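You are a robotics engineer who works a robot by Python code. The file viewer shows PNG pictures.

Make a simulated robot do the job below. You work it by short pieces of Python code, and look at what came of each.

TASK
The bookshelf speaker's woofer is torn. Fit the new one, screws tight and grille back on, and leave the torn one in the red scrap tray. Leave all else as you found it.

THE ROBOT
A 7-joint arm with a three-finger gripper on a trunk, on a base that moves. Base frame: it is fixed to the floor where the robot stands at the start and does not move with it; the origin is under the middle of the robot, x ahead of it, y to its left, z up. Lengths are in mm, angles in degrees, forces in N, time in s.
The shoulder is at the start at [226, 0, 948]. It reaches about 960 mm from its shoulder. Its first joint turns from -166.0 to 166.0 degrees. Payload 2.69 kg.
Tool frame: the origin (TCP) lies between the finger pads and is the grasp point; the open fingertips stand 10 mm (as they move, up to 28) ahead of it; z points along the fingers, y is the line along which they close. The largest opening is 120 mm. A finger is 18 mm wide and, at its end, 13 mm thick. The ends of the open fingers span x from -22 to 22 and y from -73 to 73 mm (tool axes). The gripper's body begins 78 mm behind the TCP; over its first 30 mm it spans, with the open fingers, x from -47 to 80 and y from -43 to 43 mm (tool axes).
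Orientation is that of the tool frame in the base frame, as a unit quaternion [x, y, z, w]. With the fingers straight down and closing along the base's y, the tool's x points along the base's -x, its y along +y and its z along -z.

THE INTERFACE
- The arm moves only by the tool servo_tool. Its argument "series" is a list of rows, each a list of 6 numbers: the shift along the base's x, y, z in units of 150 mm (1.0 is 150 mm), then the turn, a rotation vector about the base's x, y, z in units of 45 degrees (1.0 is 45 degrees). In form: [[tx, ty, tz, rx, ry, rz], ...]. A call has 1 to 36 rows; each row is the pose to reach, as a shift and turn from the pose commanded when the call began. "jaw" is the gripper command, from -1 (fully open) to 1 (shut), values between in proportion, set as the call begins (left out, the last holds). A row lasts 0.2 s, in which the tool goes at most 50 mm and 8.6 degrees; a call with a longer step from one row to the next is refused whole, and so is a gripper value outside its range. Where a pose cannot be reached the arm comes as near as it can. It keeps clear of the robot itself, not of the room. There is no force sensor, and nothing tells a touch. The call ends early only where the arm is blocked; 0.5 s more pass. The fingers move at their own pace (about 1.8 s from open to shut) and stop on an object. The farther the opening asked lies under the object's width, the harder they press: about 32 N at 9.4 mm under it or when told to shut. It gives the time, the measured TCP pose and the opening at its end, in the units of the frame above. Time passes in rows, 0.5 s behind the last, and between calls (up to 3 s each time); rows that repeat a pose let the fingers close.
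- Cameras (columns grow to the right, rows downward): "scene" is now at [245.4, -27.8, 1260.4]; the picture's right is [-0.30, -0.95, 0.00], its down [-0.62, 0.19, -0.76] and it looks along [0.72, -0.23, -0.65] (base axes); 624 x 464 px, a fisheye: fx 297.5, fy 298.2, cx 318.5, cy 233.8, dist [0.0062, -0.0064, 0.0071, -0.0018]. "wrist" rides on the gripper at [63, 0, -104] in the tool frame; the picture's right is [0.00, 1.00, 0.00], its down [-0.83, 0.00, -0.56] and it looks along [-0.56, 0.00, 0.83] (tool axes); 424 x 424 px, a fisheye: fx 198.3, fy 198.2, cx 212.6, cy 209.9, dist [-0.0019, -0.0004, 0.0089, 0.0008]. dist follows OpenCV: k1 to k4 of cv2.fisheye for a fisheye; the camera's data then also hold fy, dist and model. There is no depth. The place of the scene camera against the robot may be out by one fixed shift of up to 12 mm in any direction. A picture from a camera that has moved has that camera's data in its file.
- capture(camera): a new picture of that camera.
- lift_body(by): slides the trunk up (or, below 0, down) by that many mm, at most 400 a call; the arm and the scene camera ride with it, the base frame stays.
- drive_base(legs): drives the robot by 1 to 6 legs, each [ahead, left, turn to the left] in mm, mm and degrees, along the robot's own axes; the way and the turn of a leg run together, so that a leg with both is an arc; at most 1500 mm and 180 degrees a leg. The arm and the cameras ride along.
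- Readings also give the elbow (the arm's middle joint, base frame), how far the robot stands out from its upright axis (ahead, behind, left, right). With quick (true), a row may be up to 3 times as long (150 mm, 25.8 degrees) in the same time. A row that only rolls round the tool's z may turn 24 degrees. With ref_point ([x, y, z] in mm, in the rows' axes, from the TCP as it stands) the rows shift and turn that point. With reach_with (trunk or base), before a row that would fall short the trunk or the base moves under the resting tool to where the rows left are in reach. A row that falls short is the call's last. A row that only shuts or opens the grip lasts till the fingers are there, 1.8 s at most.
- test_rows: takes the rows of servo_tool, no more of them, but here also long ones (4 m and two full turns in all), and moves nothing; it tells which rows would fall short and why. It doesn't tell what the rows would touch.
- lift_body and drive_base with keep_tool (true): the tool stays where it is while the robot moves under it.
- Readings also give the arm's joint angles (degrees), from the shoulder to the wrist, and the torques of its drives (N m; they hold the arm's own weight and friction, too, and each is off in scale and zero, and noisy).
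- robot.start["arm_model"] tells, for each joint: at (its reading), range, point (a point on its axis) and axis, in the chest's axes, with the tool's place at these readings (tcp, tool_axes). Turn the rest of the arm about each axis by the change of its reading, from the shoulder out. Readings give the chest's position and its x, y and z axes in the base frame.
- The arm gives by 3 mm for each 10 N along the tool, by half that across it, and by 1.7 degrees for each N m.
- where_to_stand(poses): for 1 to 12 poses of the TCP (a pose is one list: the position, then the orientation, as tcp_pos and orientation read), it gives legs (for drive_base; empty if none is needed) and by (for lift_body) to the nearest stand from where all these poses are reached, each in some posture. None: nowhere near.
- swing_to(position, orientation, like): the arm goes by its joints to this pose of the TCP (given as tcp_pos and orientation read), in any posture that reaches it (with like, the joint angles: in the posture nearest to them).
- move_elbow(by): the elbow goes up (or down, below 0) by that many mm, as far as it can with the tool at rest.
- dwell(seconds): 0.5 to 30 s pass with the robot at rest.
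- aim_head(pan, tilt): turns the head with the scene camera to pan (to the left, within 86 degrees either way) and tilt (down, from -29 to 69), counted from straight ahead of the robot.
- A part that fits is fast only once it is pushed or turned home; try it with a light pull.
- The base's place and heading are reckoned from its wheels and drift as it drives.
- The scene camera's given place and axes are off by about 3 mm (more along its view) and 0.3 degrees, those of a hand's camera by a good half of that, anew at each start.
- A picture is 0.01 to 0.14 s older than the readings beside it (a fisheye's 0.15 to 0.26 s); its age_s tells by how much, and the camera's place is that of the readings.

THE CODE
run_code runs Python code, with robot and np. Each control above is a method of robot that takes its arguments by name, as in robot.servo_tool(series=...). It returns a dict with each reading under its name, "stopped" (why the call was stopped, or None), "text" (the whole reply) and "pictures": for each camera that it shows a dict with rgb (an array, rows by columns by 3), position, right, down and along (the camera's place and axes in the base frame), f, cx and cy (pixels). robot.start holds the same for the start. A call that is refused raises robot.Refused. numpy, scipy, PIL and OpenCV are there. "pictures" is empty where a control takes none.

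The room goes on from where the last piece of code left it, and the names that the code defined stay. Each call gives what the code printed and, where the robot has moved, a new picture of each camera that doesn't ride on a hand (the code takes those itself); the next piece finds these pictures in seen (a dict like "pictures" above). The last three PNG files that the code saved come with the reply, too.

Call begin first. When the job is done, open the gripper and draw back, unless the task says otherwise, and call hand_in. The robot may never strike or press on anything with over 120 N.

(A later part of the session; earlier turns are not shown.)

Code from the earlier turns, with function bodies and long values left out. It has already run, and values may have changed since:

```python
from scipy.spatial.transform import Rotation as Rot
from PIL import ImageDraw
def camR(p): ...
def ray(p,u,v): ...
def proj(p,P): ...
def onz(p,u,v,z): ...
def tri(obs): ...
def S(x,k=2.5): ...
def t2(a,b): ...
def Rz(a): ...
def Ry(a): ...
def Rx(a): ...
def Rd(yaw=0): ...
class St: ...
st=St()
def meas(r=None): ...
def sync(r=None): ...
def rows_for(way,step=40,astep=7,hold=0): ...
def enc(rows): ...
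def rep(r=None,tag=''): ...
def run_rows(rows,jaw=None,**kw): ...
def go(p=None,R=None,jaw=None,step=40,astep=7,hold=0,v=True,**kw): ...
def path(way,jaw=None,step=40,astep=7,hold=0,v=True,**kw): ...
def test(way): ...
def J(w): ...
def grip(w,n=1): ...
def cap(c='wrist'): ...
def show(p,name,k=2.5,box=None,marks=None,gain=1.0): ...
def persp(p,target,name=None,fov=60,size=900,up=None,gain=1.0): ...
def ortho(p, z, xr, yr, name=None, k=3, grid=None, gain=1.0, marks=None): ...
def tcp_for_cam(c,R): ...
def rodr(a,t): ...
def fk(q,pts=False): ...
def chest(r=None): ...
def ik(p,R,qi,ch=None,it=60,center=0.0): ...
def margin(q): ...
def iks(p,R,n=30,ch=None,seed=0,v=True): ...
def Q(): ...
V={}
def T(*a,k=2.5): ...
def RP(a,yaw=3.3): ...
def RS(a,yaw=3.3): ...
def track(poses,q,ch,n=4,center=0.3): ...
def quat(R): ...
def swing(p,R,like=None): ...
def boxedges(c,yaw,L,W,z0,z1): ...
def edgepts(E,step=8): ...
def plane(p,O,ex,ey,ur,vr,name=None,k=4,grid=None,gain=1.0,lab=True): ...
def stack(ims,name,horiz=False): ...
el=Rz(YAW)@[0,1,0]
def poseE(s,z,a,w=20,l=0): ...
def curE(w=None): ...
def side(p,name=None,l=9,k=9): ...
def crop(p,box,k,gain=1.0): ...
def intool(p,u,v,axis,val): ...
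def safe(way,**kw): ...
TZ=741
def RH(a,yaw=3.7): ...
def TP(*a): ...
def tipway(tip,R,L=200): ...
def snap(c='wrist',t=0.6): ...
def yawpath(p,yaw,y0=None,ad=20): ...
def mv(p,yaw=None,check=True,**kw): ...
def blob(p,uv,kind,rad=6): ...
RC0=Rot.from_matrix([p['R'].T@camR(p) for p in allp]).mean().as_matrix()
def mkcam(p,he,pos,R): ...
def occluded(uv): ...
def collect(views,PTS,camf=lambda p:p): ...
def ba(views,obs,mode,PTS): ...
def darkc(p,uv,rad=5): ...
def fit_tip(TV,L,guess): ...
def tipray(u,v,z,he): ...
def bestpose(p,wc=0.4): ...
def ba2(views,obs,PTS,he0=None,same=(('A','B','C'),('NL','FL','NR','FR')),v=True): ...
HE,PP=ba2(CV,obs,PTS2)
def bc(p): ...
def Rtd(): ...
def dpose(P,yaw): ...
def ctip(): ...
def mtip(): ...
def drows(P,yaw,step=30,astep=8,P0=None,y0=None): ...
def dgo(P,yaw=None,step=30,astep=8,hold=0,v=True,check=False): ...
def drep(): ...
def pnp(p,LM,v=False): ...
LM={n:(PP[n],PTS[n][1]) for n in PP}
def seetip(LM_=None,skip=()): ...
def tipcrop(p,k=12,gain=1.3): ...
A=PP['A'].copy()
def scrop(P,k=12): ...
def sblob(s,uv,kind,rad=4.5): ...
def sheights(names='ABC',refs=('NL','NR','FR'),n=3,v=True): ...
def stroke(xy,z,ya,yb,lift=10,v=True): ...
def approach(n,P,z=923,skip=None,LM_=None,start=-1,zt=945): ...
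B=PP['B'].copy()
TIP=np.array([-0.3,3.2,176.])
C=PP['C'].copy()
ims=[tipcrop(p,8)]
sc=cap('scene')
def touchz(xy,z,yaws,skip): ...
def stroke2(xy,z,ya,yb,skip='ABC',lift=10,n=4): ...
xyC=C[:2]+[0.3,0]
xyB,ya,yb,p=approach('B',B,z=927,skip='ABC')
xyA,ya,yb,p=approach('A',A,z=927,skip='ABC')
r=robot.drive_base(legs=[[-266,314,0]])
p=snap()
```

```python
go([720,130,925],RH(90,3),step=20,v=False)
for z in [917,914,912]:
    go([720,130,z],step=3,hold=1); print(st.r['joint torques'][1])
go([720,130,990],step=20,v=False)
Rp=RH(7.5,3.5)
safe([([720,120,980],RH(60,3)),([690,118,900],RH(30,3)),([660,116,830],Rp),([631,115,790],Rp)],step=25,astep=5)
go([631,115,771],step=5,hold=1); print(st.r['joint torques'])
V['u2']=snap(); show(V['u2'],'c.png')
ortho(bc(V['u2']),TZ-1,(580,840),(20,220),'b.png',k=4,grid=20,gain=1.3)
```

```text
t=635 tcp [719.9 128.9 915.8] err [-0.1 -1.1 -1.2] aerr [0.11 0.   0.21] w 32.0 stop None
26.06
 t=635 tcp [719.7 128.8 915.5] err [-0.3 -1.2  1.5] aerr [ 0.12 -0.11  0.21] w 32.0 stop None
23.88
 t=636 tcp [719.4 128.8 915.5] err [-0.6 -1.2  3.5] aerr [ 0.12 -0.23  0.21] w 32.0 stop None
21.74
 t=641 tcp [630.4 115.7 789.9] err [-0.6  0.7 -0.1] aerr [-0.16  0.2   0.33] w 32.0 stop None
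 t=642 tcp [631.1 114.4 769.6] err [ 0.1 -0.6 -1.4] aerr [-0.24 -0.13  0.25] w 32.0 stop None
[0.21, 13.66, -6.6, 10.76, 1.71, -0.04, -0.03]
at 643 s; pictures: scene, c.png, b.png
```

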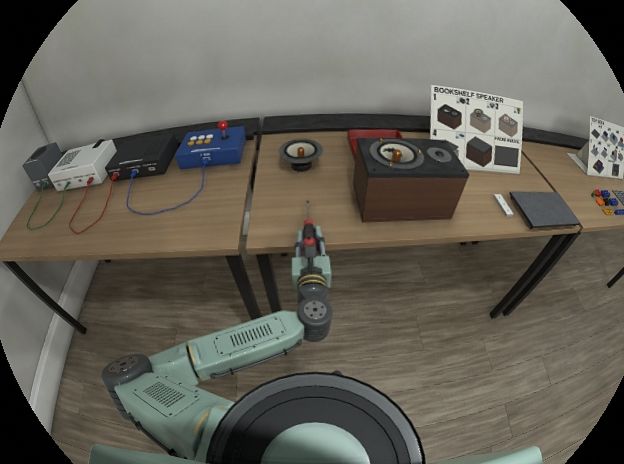

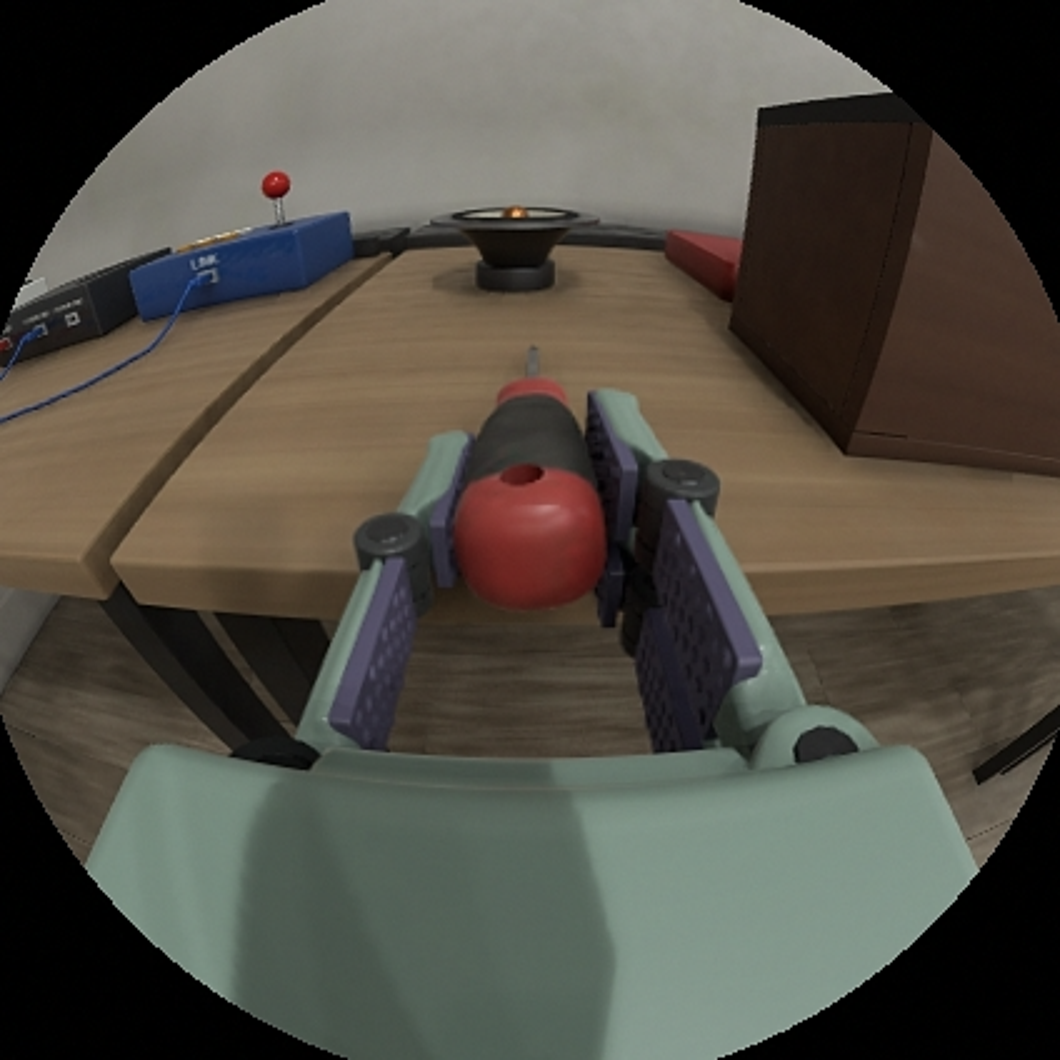

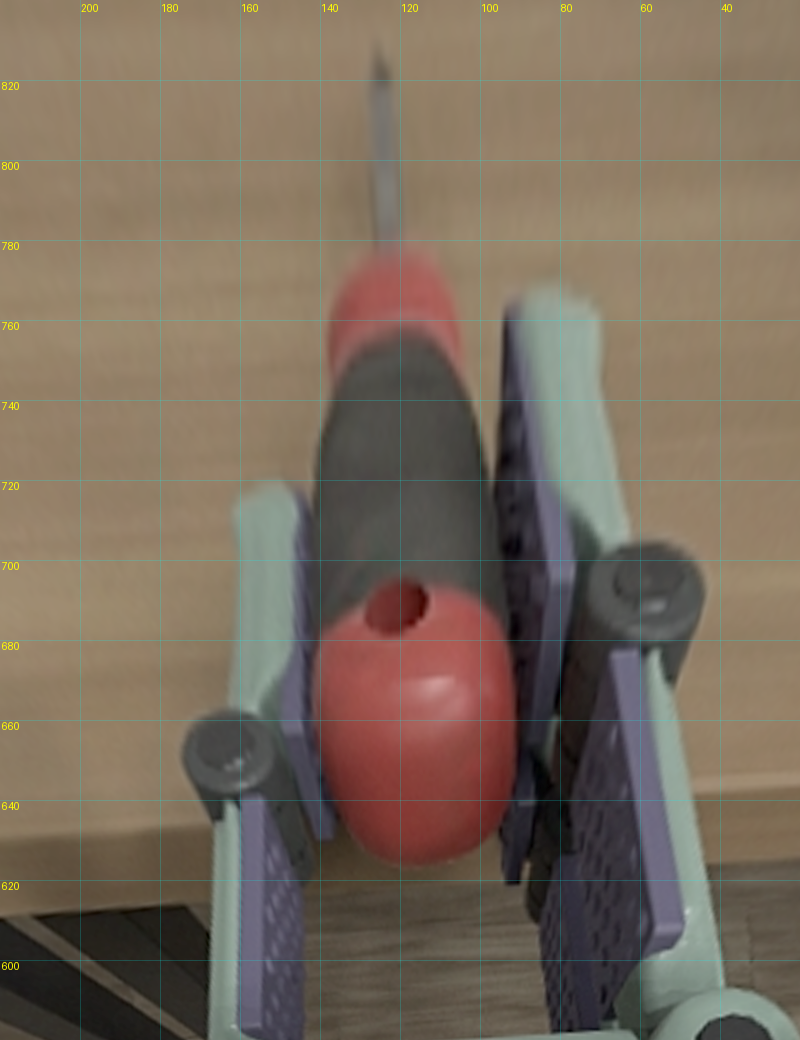

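```python
go([631.5,115,766.5],step=2,hold=2); print(st.r['joint torques'])
go(jaw=J(36.5),hold=4); V['u3']=snap()
go(jaw=J(48),hold=3); V['u4']=snap(t=1.0)
go([631.5,115,805],step=8); V['u5']=snap()
stack([crop(V[n],(130,100,300,310),3.5,1.3) for n in ['u3','u4','u5']],'c.png',True)
```

```text
t=644 tcp [631.4 115.2 765.5] err [-0.1  0.2 -1. ] aerr [-0.15 -0.12  0.33] w 32.0 stop None
[0.13, 13.33, -6.7, 10.05, 1.79, -0.11, -0.04]
 t=645 tcp [631.4 115.3 765.4] err [-0.1  0.3 -1.1] aerr [-0.15 -0.12  0.33] w 36.1 stop None
 t=647 tcp [631.4 115.3 765.5] err [-0.1  0.3 -1. ] aerr [-0.15 -0.12  0.33] w 48.0 stop None
 t=650 tcp [630.7 114.8 804.3] err [-0.8 -0.2 -0.7] aerr [-0.24  0.03  0.25] w 48.0 stop None
at 650 s; pictures: scene, c.png
```

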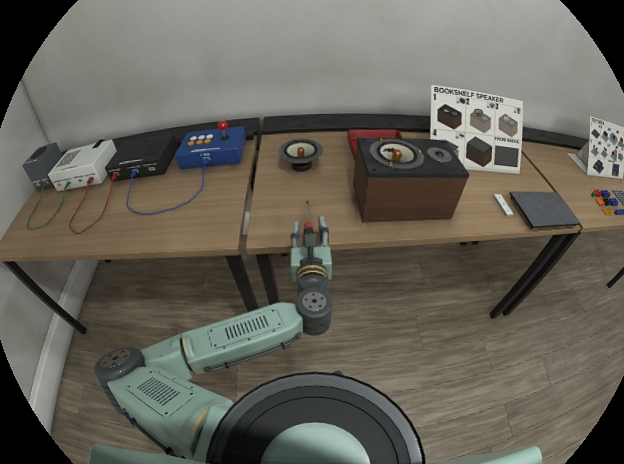

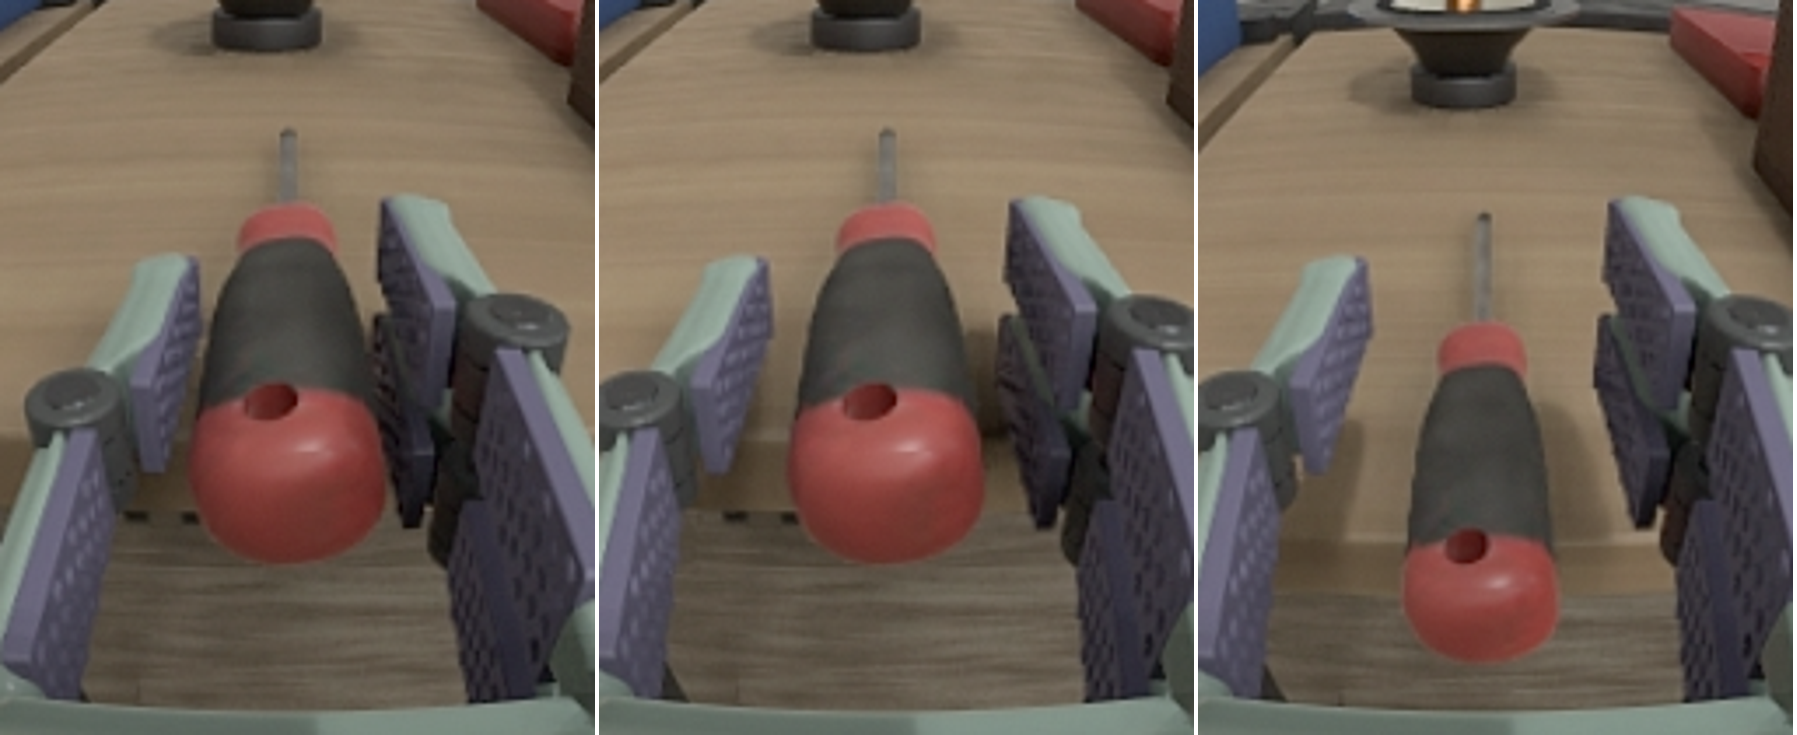

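```python
ok=safe([([670,116,845],RH(10,3)),([700,118,880],RH(35,3)),([700,120,950],RH(90,3)),([540,100,1020],Rd(-120))]); st.yaw=-120
r=robot.drive_base(legs=[[298,-285,0]]); sync(r); print(r['text'])
def settle(n=6):
    # learn the offset between my record of the commanded pose and the true one
    E=[];A_=[]; p0=st.cp.copy()
    for i in range(n):
        go(p0+[3*((i+1)%2),3*(((i+1)//2)%2),6*((i+1)%2)],v=False,hold=1); p=snap()
        Rpic=camR(p)@RC0.T; ppic=np.asarray(p['position'])-Rpic@np.array([63.2,-0.2,-103.9])
        E+=[p['tcp']-st.cp,ppic-st.cp]; A_+=[p['R']@st.cR.T,Rpic@st.cR.T]
    d=np.mean(E,0); dR=Rot.from_matrix(A_).mean(); print('offset',d,np.std(E,0),np.degrees(dR.as_rotvec()))
    st.cp=st.cp+d; st.cR=dR.as_matrix()@st.cR
settle()
CW=[]
for p_,y_ in [([810,-160,990],-90),([790,-120,985],-180),([850,-120,985],0),([810,-90,985],80)]:
    mv(p_,y_,jaw=J(70),v=False); CW.append(snap()); rep()
stack([stack([crop(p,(62,0,362,260),2) for p in CW[i:i+2]],None,True) for i in (0,2)],'b.png')
```

```text
t=655 tcp [ 537.7  100.  1018.4] err [-2.3  0.  -1.6] aerr [0.   0.   0.26] w 48.0 stop None
time_s: 658.1
tcp_pos: [838.4, -185.1, 1019.3]
orientation: [0.866, 0.5, -0.001, -0.002]
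grip_width: 48.0
joint angles: [-63.2, 114.2, 71.4, 111.2, -119.5, -97.4, 66.4]
joint torques: [0.08, 16.16, -7.18, -3.51, -0.23, 0.19, 0.11]
elbow: [604.9, 82.5, 1193.5]
trunk travel left (down, up): [-612.0, 1.0]
robot x, y, heading: [202.6, -193.5, 0.1]
stands out: [689.0, 306.0, 347.0, 306.0]
chest position: [329.0, -191.9, 1035.9]
chest axes: [[1.0, 0.0051, 0.0003], [-0.0051, 1.0, -0.0003], [-0.0003, 0.0003, 1.0]]
head pan, tilt: [0.0, 47.9]
offset [-0.54  1.14 -0.62] [0.57 0.59 0.64] [-0.01  0.01  0.01]
 t=668 tcp [ 810.6 -160.5  989.4] err [ 0.6 -0.5 -0.6] aerr [ 0.16 -0.16  0.08] w 70.1 stop None
 t=673 tcp [ 788.2 -120.9  986.2] err [-1.8 -0.9  1.2] aerr [0.   0.   0.11] w 70.1 stop None
 t=680 tcp [ 849.6 -118.9  985.7] err [-0.4  1.1  0.7] aerr [-0.11 -0.11 -0.11] w 70.1 stop None
 t=683 tcp [810.9 -89.1 984.4] err [ 0.9  0.9 -0.6] aerr [-0.06  0.25 -0.3 ] w 70.1 stop None
at 683 s; pictures: scene, b.png
```

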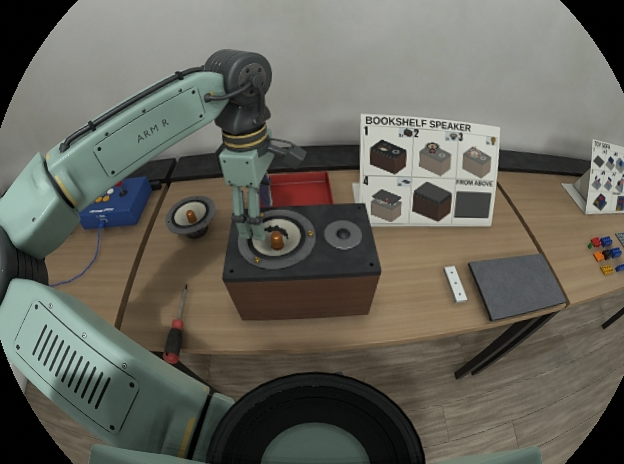

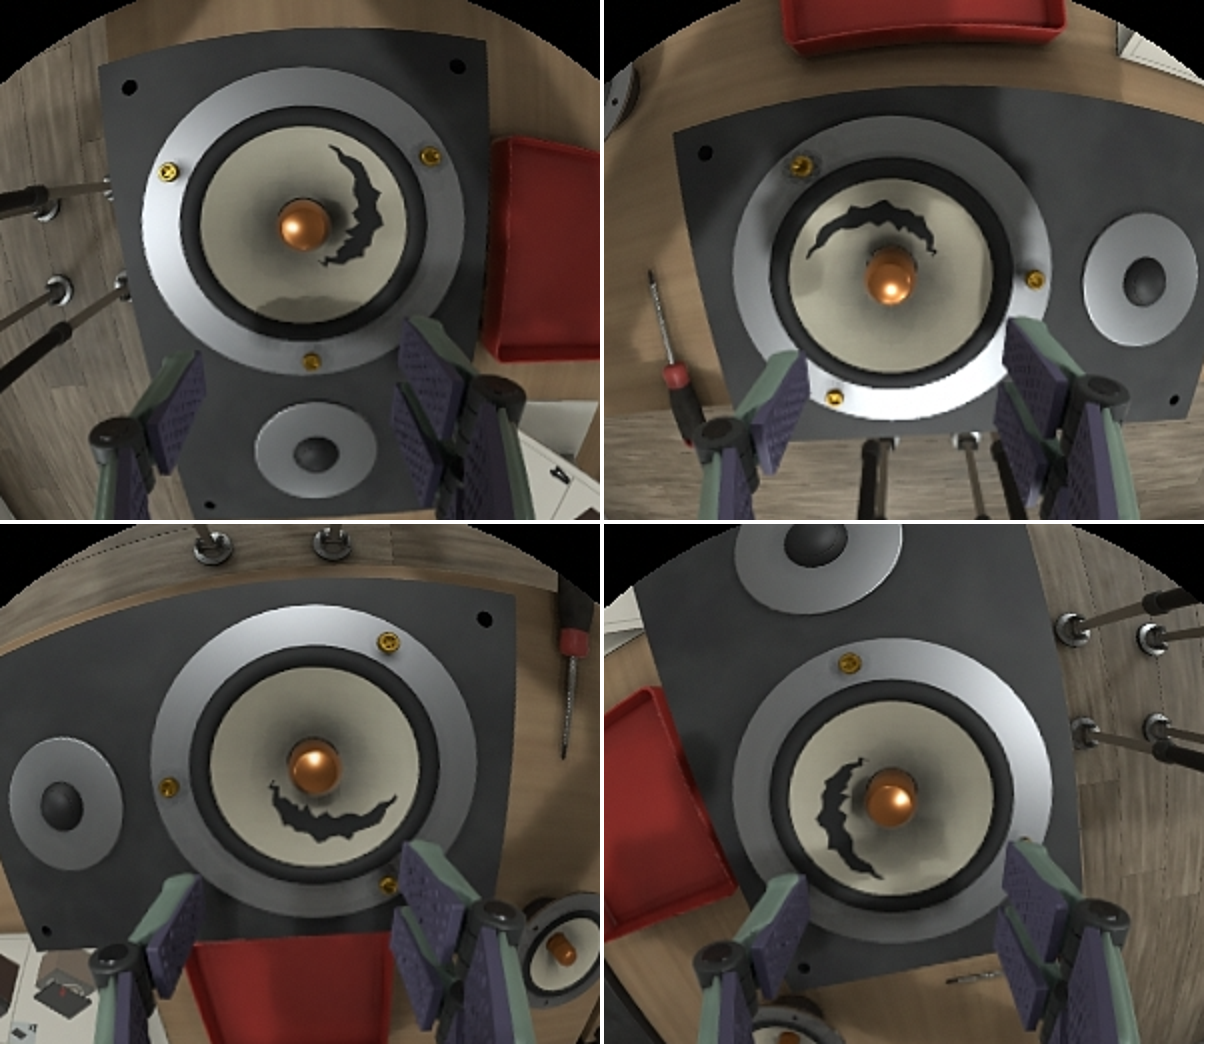

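```python
def bigblob(p,P,kind,dia):
    c=bc(p); uv=proj(c,P); px=dia/2/np.linalg.norm(np.asarray(P)-c['position'])*198
    if np.hypot(uv[0]-212,uv[1]-210)>205 or uv[1]>285: return None
    b=blob(p,uv,kind,rad=int(np.ceil(px+3)))
    if b is None or np.hypot(b[0]-uv[0],b[1]-uv[1])>px+3: return None
    return b+(b[2]/(np.pi*px*px),)
def collect2(views,PTS,dia={'y':8.5,'k':6.5},lo=0.6,hi=1.5):
    obs=[]
    for i,p in enumerate(views):
        for n,(P,k) in PTS.items():
            b=bigblob(p,P,k,dia[k])
            if b and lo<b[3]<hi: obs.append((i,n,b[0],b[1],b[3]))
    return obs
stack([ortho(bc(p),919,(720,900),(-200,-30),k=3.5,grid=20,gain=1.2) for p in CW[:2]],'b.png',True)
RV=[]
mv([800,-300,1000],0,v=False)
for p_,y_ in [([830,-545,900],0),([830,-545,835],0),([800,-575,835],-90),([800,-510,835],70)]:
    mv(p_,y_,v=False); RV.append(snap()); rep(); print(Q(),st.r['elbow'])
stack([ortho(bc(p),754,(735,865),(-580,-510),k=5,grid=10,gain=1.0) for p in RV],'c.png',True)
```

```text
t=688 tcp [ 829.6 -545.2  899.7] err [-0.4 -0.2 -0.3] aerr [-0.11 -0.23 -0.11] w 70.1 stop None
[  -6.6  105.2   89.4   94.3 -105.2  -89.4  -87.2] [778.5, -185.1, 1128.7]
 t=690 tcp [ 829.9 -543.9  835.3] err [-0.1  1.1  0.3] aerr [-0.11 -0.23 -0.11] w 70.1 stop None
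[  -6.6  100.6   94.2   96.3 -100.   -84.7  -88.4] [787.7, -188.0, 1096.9]
 t=694 tcp [ 799.7 -575.1  835.4] err [-0.3 -0.1  0.4] aerr [ 0.08  0.24 -0.08] w 70.1 stop None
[ -2.1  97.2  90.7  96.2 -97.2 -88.5  -3.7] [789.3, -213.7, 1075.7]
 t=700 tcp [ 798.4 -510.8  834.3] err [-1.6 -0.8 -0.7] aerr [-0.09 -0.07 -0.2 ] w 70.1 stop None
[ -12.   105.4   96.5  106.3 -103.1  -79.6 -161.9] [777.3, -151.8, 1127.5]
at 700 s; pictures: scene, b.png, c.png
```

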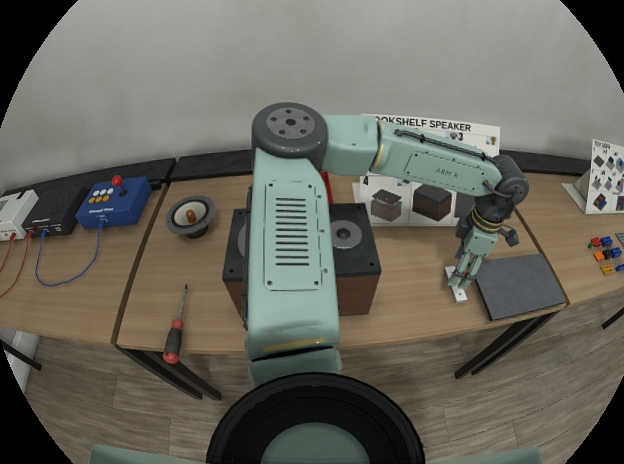

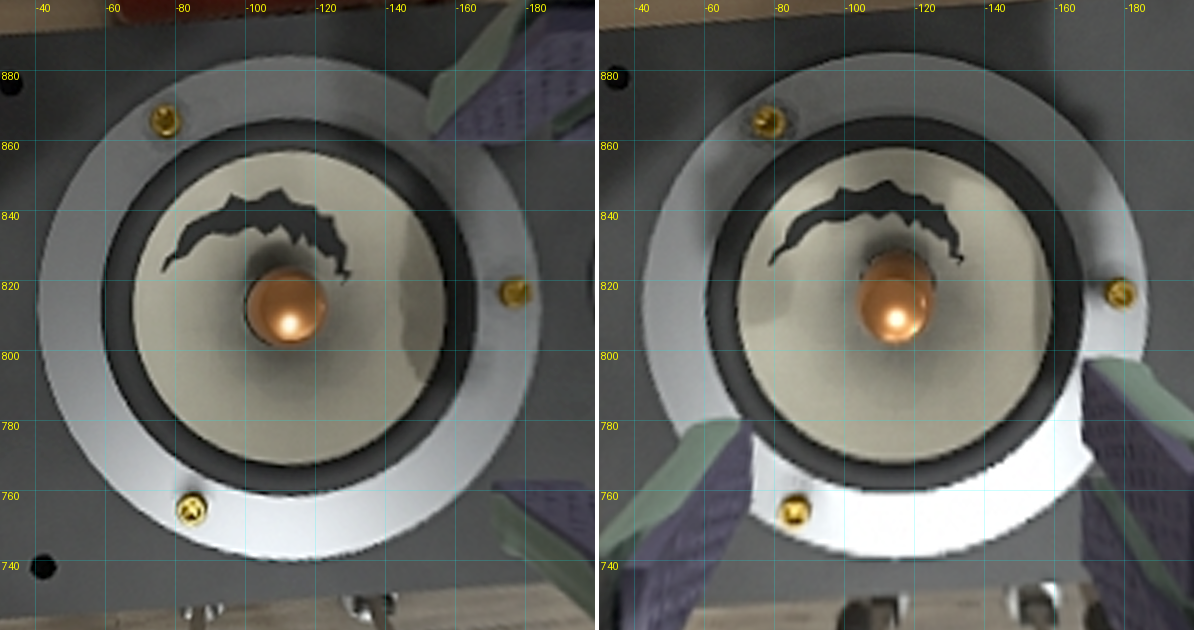

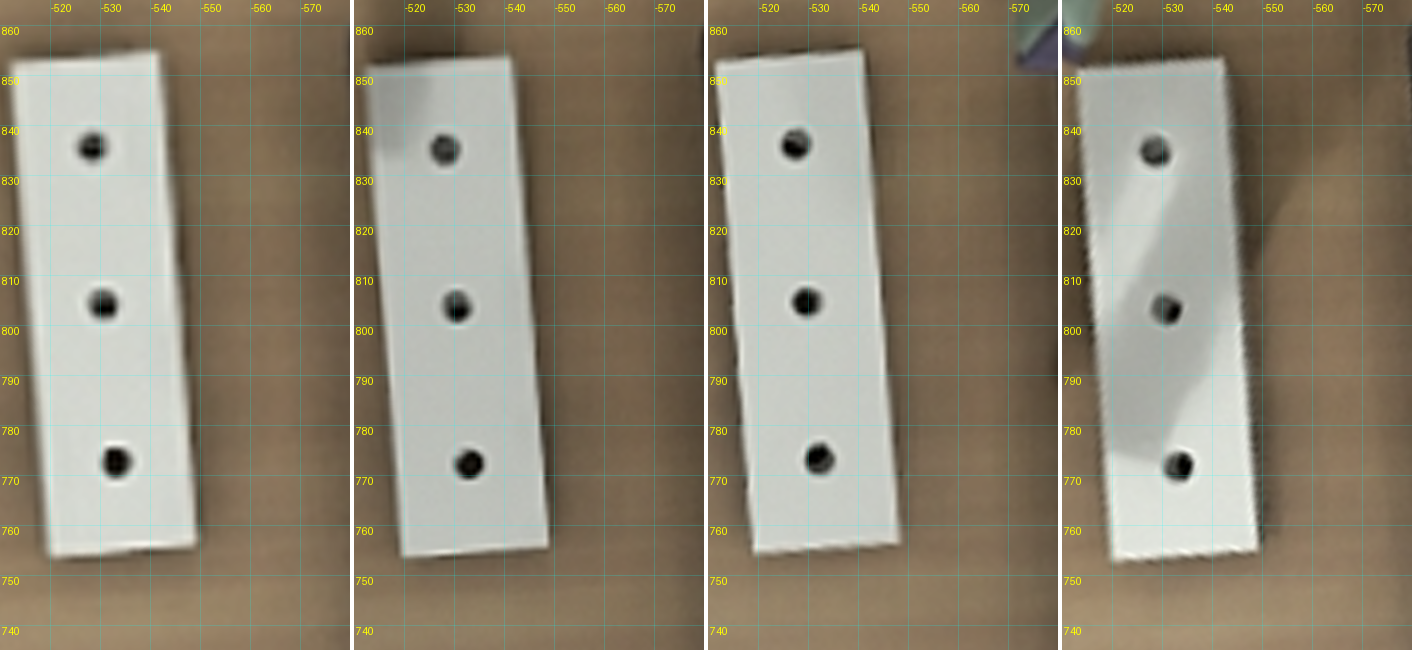

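```python
def blob(p,uv,kind,rad=6):
    a=p['rgb'].astype(float); u,v=uv
    for it in range(4):
        x0,y0=int(round(u)),int(round(v)); r=rad+3
        if x0<r or y0<r or x0>=a.shape[1]-r or y0>=a.shape[0]-r: return None
        sub=a[y0-r:y0+r+1,x0-r:x0+r+1]; yy,xx=np.mgrid[y0-r:y0+r+1,x0-r:x0+r+1]
        d=np.hypot(xx-u,yy-v); m=d<=rad; ring=(d>rad-1)&(d<=rad+1)
        if kind=='y':
            s=((sub[...,0]+sub[...,1])/2-sub[...,2])/(sub.max(2)+20)
            bg=np.median(s[ring]); s=s-bg; pk=np.sort(s[m])[-6]
            if pk<0.15: return None
            wgt=np.clip((s/pk-0.25)/0.45,0,1)*m
        else:
            g=sub.mean(2); bg=np.median(g[ring]); s=(bg-g)/bg; pk=s[m].max()
            if pk<0.25: return None
            wgt=(np.clip((s/pk-0.25)/0.6,0,1) if kind=='k' else np.clip((s/pk-0.2)/0.25,0,1))*m
        u=(wgt*xx).sum()/wgt.sum(); v=(wgt*yy).sum()/wgt.sum()
    return u,v,wgt.sum()
DIA={'y':8.5,'k':6.5,'h':6}
PT3={'A':([754,-84.5,919],'y'),'B':([865,-77.5,919],'y'),'C':([816,-178,919],'y'),'NL':([734,-39.5,910],'k'),'FL':([879.5,-30,910],'k'),'NR':([750,-286.5,910],'k'),'FR':([895.5,-277.5,910],'k')}
o3=collect2(CW,PT3,DIA); print([(o[0],o[1],round(o[4],2)) for o in o3])
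_,P3=ba2(CW,o3,PT3,HE)
PR={'R1':([772.3,-532.8,754],'h'),'R2':([803.8,-530.4,754],'h'),'R3':([835.4,-528.2,754],'h')}
o4=collect2(RV,PR,DIA); print([(o[0],o[1],round(o[4],2)) for o in o4])
_,P4=ba2(RV,o4,PR,HE,same=(('R1','R2','R3'),))
for n in ['h6','h7']: V[n]['cp']=V[n]['tcp']; V[n]['cR']=V[n]['R']
Aold=onz(bc(V['h8']) if 'cp' in V['h8'] else V['h8'],S(299),S(206),915.5); print(Aold)
stack([plane(bc(V[n]),[751,-98,0],-el,[0,0,1],(-45,60),(903,932),k=12,grid=5,gain=1.7) for n in ['h6','h7']],'b.png')
```

```text
[(0, 'A', np.float64(0.91)), (0, 'B', np.float64(1.19)), (0, 'C', np.float64(1.03)), (0, 'NL', np.float64(1.47)), (0, 'NR', np.float64(0.71)), (1, 'A', np.float64(0.89)), (1, 'B', np.float64(1.25)), (1, 'C', np.float64(1.04)), (1, 'FL', np.float64(1.33)), (1, 'NR', np.float64(0.79)), (1, 'FR', np.float64(1.15)), (2, 'A', np.float64(1.15)), (2, 'B', np.float64(1.09)), (2, 'C', np.float64(1.08)), (2, 'NL', np.float64(1.43)), (2, 'NR', np.float64(1.21)), (2, 'FR', np.float64(0.77)), (3, 'C', np.float64(1.14)), (3, 'FL', np.float64(0.85))]
rms px 0.09 he [ 1.18  1.17  0.11 -0.08  0.06  0.01] sd [0.01 0.01 0.01 0.01 0.01 0.01]
   A [754.01 -84.81 918.03] [0.5  0.37 1.29]
   B [865.18 -77.39 917.86] [0.46 0.41 1.3 ]
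   C [ 816.29 -177.89  918.04] [0.25 0.47 1.28]
   NL [733.43 -39.29 909.32] [0.66 0.7  1.42]
   FL [879.27 -29.56 909.28] [0.57 0.81 1.44]
   NR [ 750.22 -287.24  909.29] [0.57 1.34 1.44]
   FR [ 895.81 -277.61  909.26] [0.72 1.28 1.44]
[(0, 'R1', np.float64(1.1)), (0, 'R2', np.float64(0.98)), (0, 'R3', np.float64(0.91)), (1, 'R1', np.float64(1.01)), (1, 'R2', np.float64(0.96)), (1, 'R3', np.float64(1.02)), (2, 'R1', np.float64(1.03)), (2, 'R2', np.float64(1.01)), (2, 'R3', np.float64(1.0)), (3, 'R1', np.float64(0.98)), (3, 'R2', np.float64(0.91)), (3, 'R3', np.float64(0.96))]
rms px 0.06 he [ 1.18  1.17  0.11 -0.09  0.06  0.01] sd [0.01 0.01 0.01 0.01 0.01 0.01]
   R1 [ 772.27 -532.77  750.26] [0.26 0.27 1.68]
   R2 [ 804.35 -530.18  750.19] [0.33 0.27 1.69]
   R3 [ 836.44 -527.95  750.25] [0.55 0.28 1.69]
[751.33 -98.89 915.5 ]
at 700 s; pictures: b.png
```

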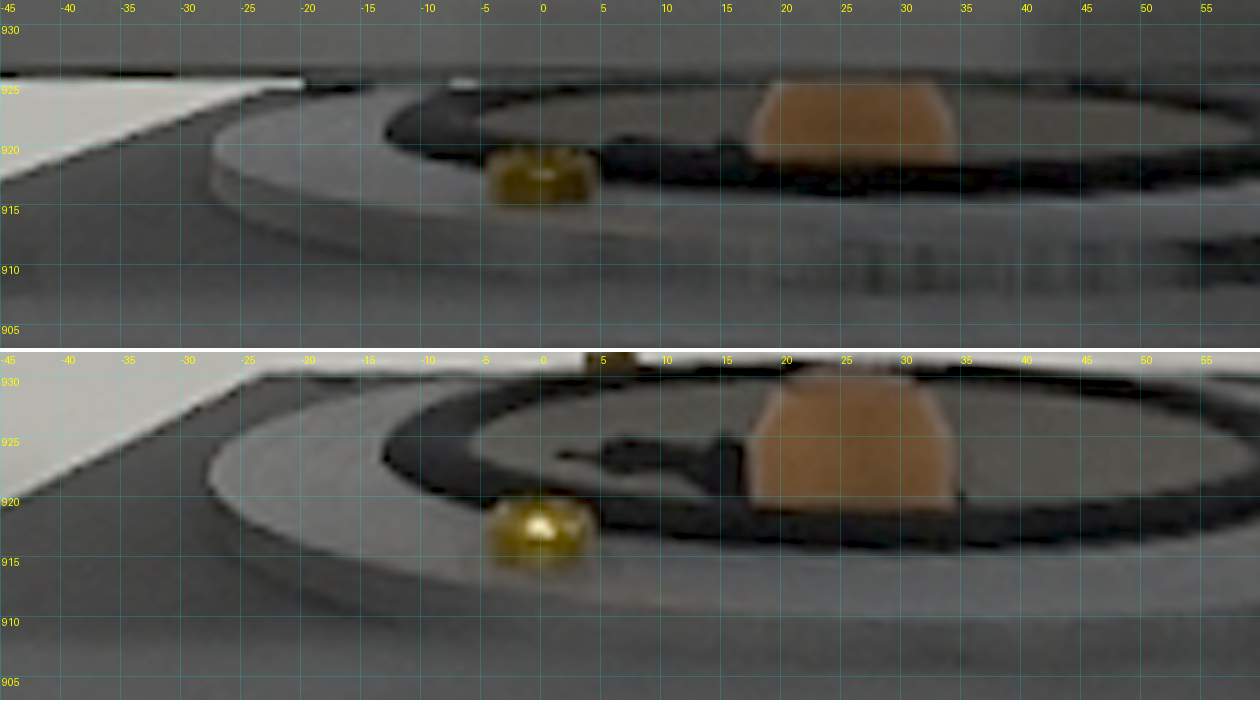

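```python
GP=np.array([6.5,0,27.5])   # pinch point at the fingertips' end, tool frame
def gpose(P,yaw): 
    R=Rd(yaw); return np.array(P,float)-R@GP,R
def cg(): return st.cp+st.cR@GP
def mg():
    p,R=meas(); return p+R@GP
def ggo(P,yaw=None,step=30,astep=8,hold=0,jaw=None,v=True):
    yaw=st.yaw if yaw is None else yaw; P0=cg(); y0=st.yaw; P=np.array(P,float)
    n=max(1,int(np.ceil(np.linalg.norm(P-P0)/step-1e-6)),int(np.ceil(abs(yaw-y0)/astep-1e-6)))
    rows=[gpose(P0+(P-P0)*i/n,y0+(yaw-y0)*i/n) for i in range(1,n+1)]; rows+=[rows[-1]]*hold
    ok=run_rows(rows,jaw); st.yaw=yaw
    if v:
        tq=st.r['joint torques']; print('t=%.0f'%st.r['time_s'],'cmd',cg(),'yaw %.0f'%yaw,'d',mg()-cg(),'w',st.r['grip_width'],'q7 %.0f'%Q()[6],'tq2 %.1f'%tq[1])
    return ok
PW=mkcam(CW[0],HE,np.zeros(3),np.eye(3))    # camera in the tool frame
def tool_at(u,v,z): return onz(PW,u,v,z)
def gcrop(p,k=8,gain=1.3,marks=()):
    box=(182,140,242,215); im=crop(p,box,k,gain); d=ImageDraw.Draw(im)
    for m in marks:
        u,v=proj(PW,m); u=(u-box[0]+.5)*k; v=(v-box[1]+.5)*k; d.line([u-4,v,u+4,v],fill=(0,255,0)); d.line([u,v-4,u,v+4],fill=(0,255,0))
    return im
def seeobj(P,kind,dia,p=None):
    # where a thing near P lies, in base axes relative to the pinch point, on the height of P
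    p=p or snap(); b=bigblob(p,P,kind,dia)
    if b is None: print('not found'); return None,p
    pos,R=bestpose(p); X=onz(bc(p),b[0],b[1],P[2]); g=pos+R@GP
    print('   seen',X,'fill %.2f'%b[3],'minus pinch',(X-g)[:2],'pinch-cmd',g-cg())
    return (X-g)[:2],p
ggo([800,-510,960],40,jaw=J(18),v=False); ggo([810,-300,965],-40,v=False)
SC={n:np.r_[P3[n][:2],920] for n in 'ABC'}
ggo([*SC['C'][:2],950],-117); ggo([*SC['C'][:2],930],step=8,hold=1)
d,p=seeobj(SC['C'],'y',8.8)
stack([gcrop(p,10,marks=[[6.5,0,37.5],[9,-9,27.5],[22,9,27.5],[4,9,27.5],[-9,-9,27.5]]),crop(p,(62,0,362,300),2.5)],'b.png',True)
```

```text
t=707 cmd [ 816.29 -177.89  950.  ] yaw -117 d [-0.45 -0.29  0.38] w 18.3 q7 57 tq2 17.6
t=708 cmd [ 816.29 -177.89  930.  ] yaw -117 d [-0.06 -1.49 -0.72] w 18.3 q7 57 tq2 16.9
   seen [ 816.39 -177.62  920.  ] fill 1.02 minus pinch [0.41 1.07] pinch-cmd [-0.32 -0.8  -0.18]
at 709 s; pictures: scene, b.png
```

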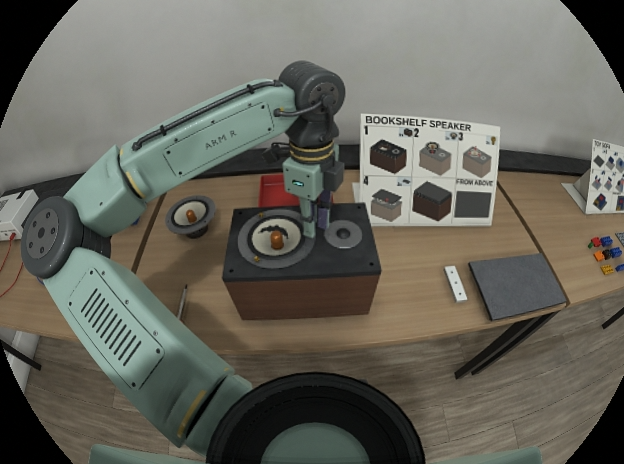

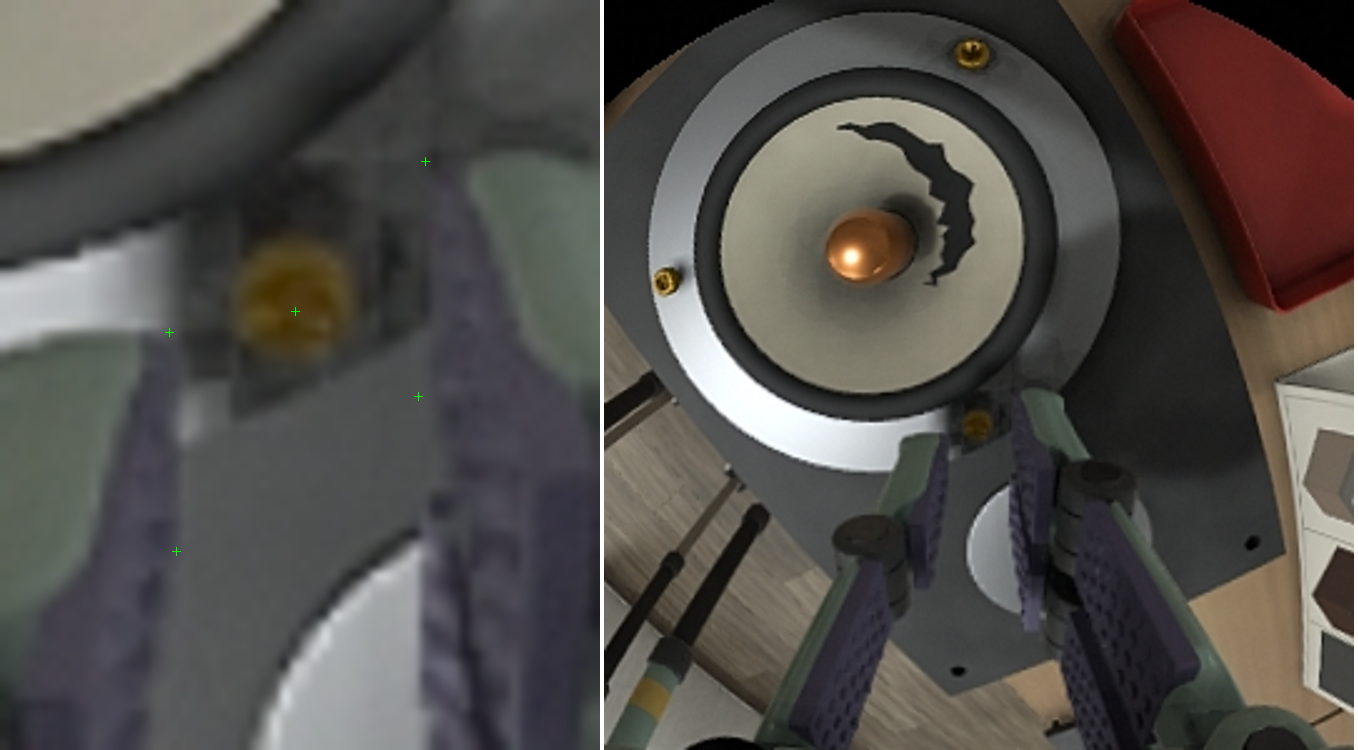

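```python
xy=cg()[:2]+d*0.7
for z in [921,917,915,913,911.5]:
    ggo([*xy,z],step=3,hold=1)
    p=snap(); pos,R=bestpose(p,0); print('      z %.1f'%(pos+R@GP)[2], st.r['joint torques'][1])
gcrop(p,10,marks=[[6.5,0,21.5]]).save('b.png')
ggo([*xy,917],step=3,hold=1)
```

```text
t=710 cmd [ 816.58 -177.15  921.  ] yaw -117 d [-0.25  0.26  1.18] w 18.3 q7 56 tq2 16.6
      z 921.9 17.85
t=711 cmd [ 816.58 -177.15  917.  ] yaw -117 d [-0.35 -0.84 -0.72] w 18.3 q7 56 tq2 16.4
      z 916.6 17.07
t=712 cmd [ 816.58 -177.15  915.  ] yaw -117 d [ 0.05 -0.74  0.38] w 18.3 q7 56 tq2 16.5
      z 915.2 16.91
t=714 cmd [ 816.58 -177.15  913.  ] yaw -117 d [-0.05 -0.74  1.88] w 18.3 q7 56 tq2 16.6
      z 914.8 17.43
t=715 cmd [ 816.58 -177.15  911.5 ] yaw -117 d [-0.08 -0.69  3.39] w 17.8 q7 56 tq2 15.3
      z 913.9 15.84
t=716 cmd [ 816.58 -177.15  917.  ] yaw -117 d [-0.35  0.36  0.18] w 18.3 q7 56 tq2 17.5
at 716 s; pictures: scene, b.png
```

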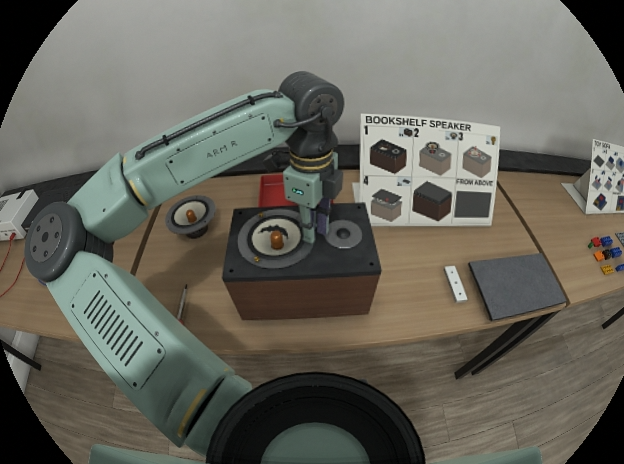

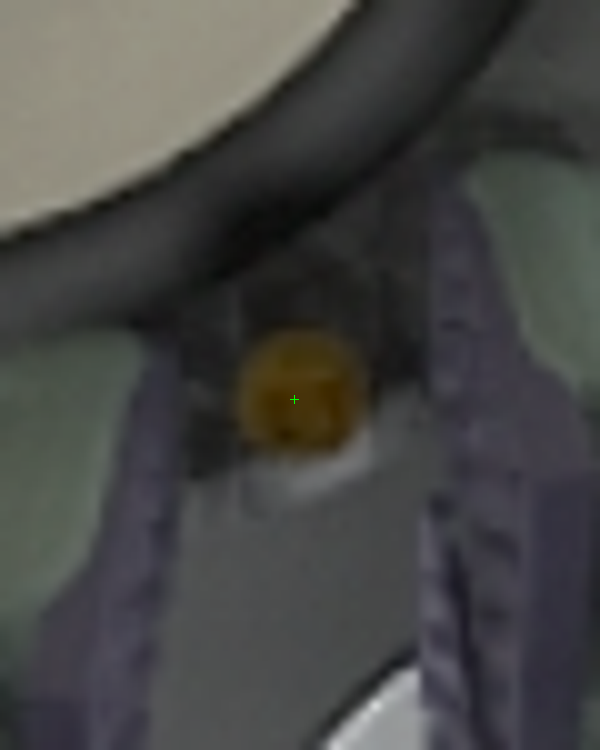

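```python
ggo([*xy,916.3],hold=1,v=False)
ggo(cg(),jaw=J(12),hold=2); ggo(cg(),jaw=J(3),hold=4); p1=snap()
ggo(cg()+[0,0,4],step=1.5,hold=1); p2=snap()
ggo(cg()+[0,0,21],step=4,hold=1); p3=snap()
stack([stack([gcrop(p,7,marks=[[6.5,0,23.8]]) for p in (p1,p2,p3)],None,True),crop(p3,(62,0,362,220),3)],'b.png')
```

```text
t=717 cmd [ 816.58 -177.15  916.3 ] yaw -117 d [-0.11  0.55  1.12] w 12.2 q7 56 tq2 16.8
t=719 cmd [ 816.58 -177.15  916.3 ] yaw -117 d [-0.1   0.44  1.12] w 8.9 q7 56 tq2 17.4
t=721 cmd [ 816.58 -177.15  920.3 ] yaw -117 d [ 0.4  -0.36  0.82] w 8.9 q7 56 tq2 18.0
t=723 cmd [ 816.58 -177.15  941.3 ] yaw -117 d [-0.11 -1.15 -0.38] w 8.9 q7 57 tq2 17.2
at 723 s; pictures: scene, b.png
```

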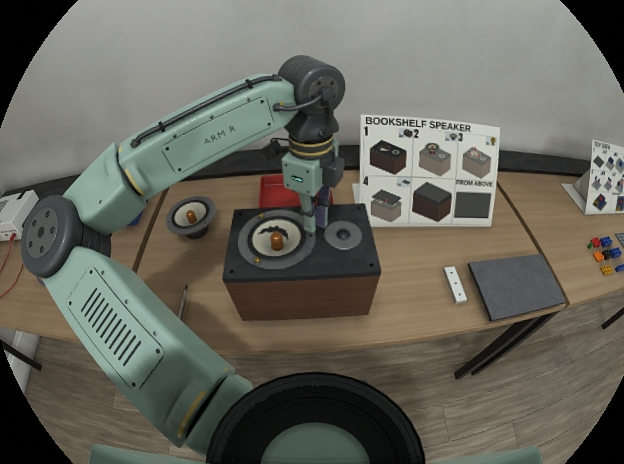

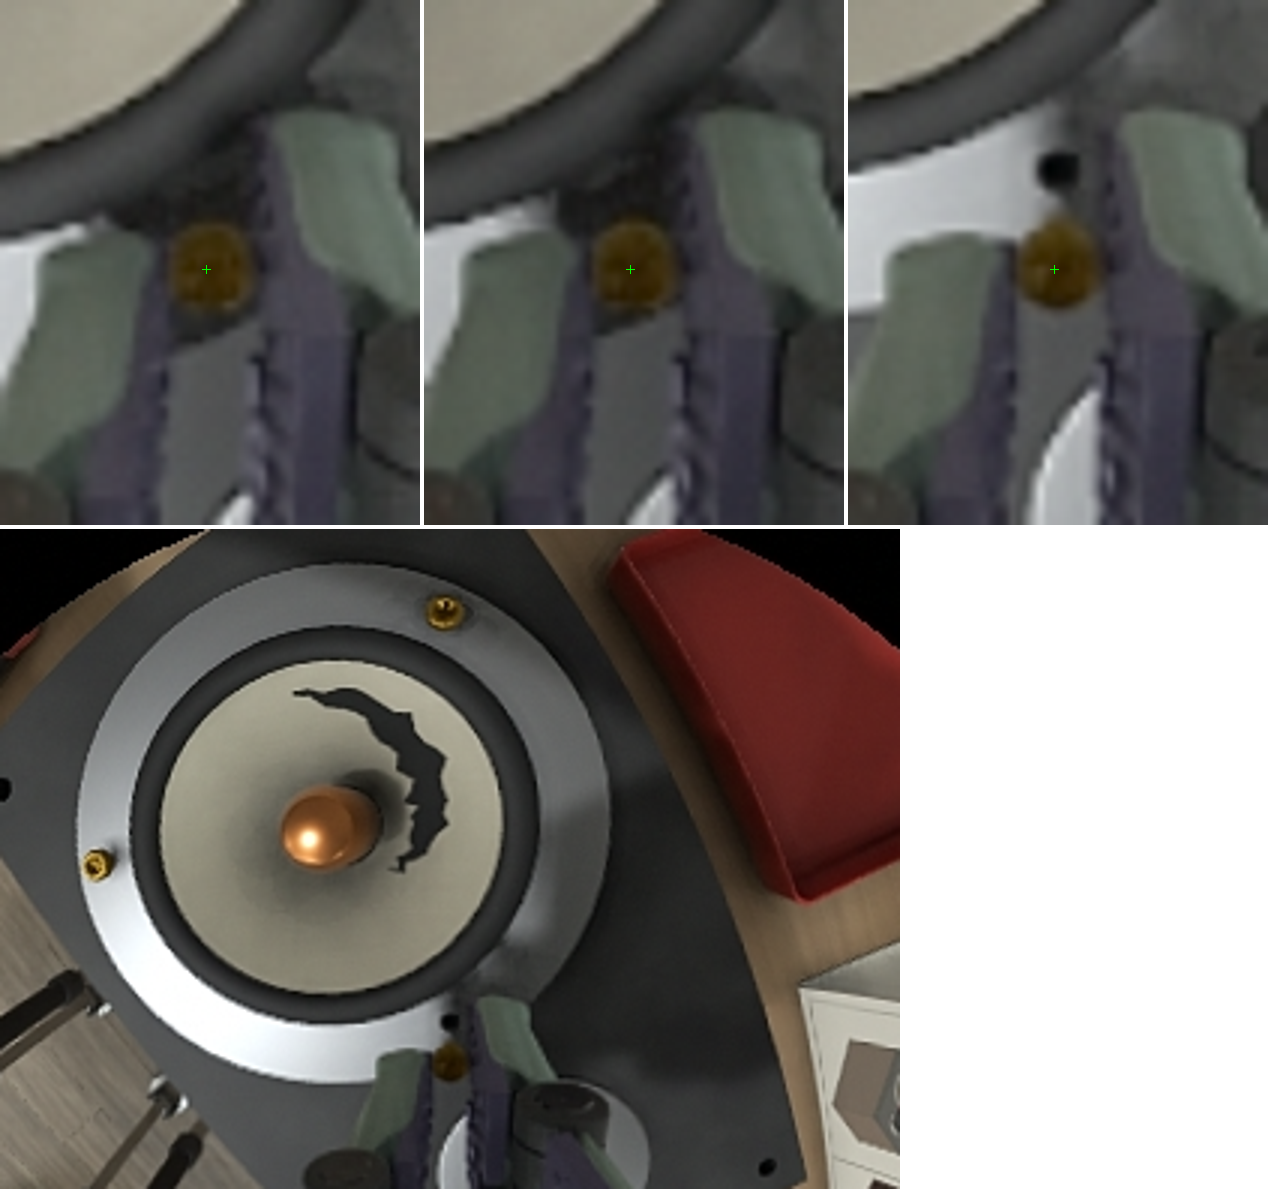

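```python
def headin(p,z=23.8):
    b=blob(p,proj(PW,[6.5,0,z]),'y',rad=9); X=tool_at(b[0],b[1],z); return X
print('head in tool',headin(p1),headin(p3)); print('tip z if x=8:',onz(PW,212,170,40),[ (z,tool_at(212,170,z)[0].round(1)) for z in (30,33,36,39)])
d,_=seeobj(np.r_[SC['C'][:2],914.4],'k',5,p3)
ggo(cg()+[0,0,20],v=False); ggo([815,-400,960],-20,v=False); ggo([830,-528,900],-20,v=False)
p=snap(); sc=cap('scene'); uv=proj(sc,cg()).astype(int); im0=crop(sc,(uv[0]-25,uv[1]-30,uv[0]+25,uv[1]+15),11,1.4)
RH_={n:np.r_[P4[n][:2],751] for n in P4}
ggo([*RH_['R3'][:2],800],-86,v=False); ggo([*RH_['R3'][:2],774],step=8,hold=1)
p=snap()
for n in RH_: 
    d,_=seeobj(RH_[n],'h',6,p)
stack([im0,gcrop(p,7,marks=[[6.5,0,23.8],[6.5,0,27.5+23]]),crop(p,(130,110,300,240),4)],'b.png',True)
```

```text
head in tool [ 6.8   0.51 23.8 ] [ 7.    0.49 23.8 ]
tip z if x=8: [ 6.04  0.72 40.  ] [(30, np.float64(10.1)), (33, np.float64(8.9)), (36, np.float64(7.7)), (39, np.float64(6.4))]
   seen [ 817.06 -178.4   914.4 ] fill 1.10 minus pinch [ 0.68 -1.17] pinch-cmd [-0.21 -0.08 -0.22]
t=733 cmd [ 836.44 -527.95  774.  ] yaw -86 d [0.2  0.69 0.34] w 8.9 q7 -2 tq2 22.8
   seen [ 773.23 -532.75  751.  ] fill 1.03 minus pinch [-63.34  -5.03] pinch-cmd [0.13 0.23 0.3 ]
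   seen [ 805.14 -530.48  751.  ] fill 1.06 minus pinch [-31.44  -2.76] pinch-cmd [0.13 0.23 0.3 ]
   seen [ 837.56 -531.    751.  ] fill 1.34 minus pinch [ 0.99 -3.27] pinch-cmd [0.13 0.23 0.3 ]
at 733 s; pictures: scene, b.png
```

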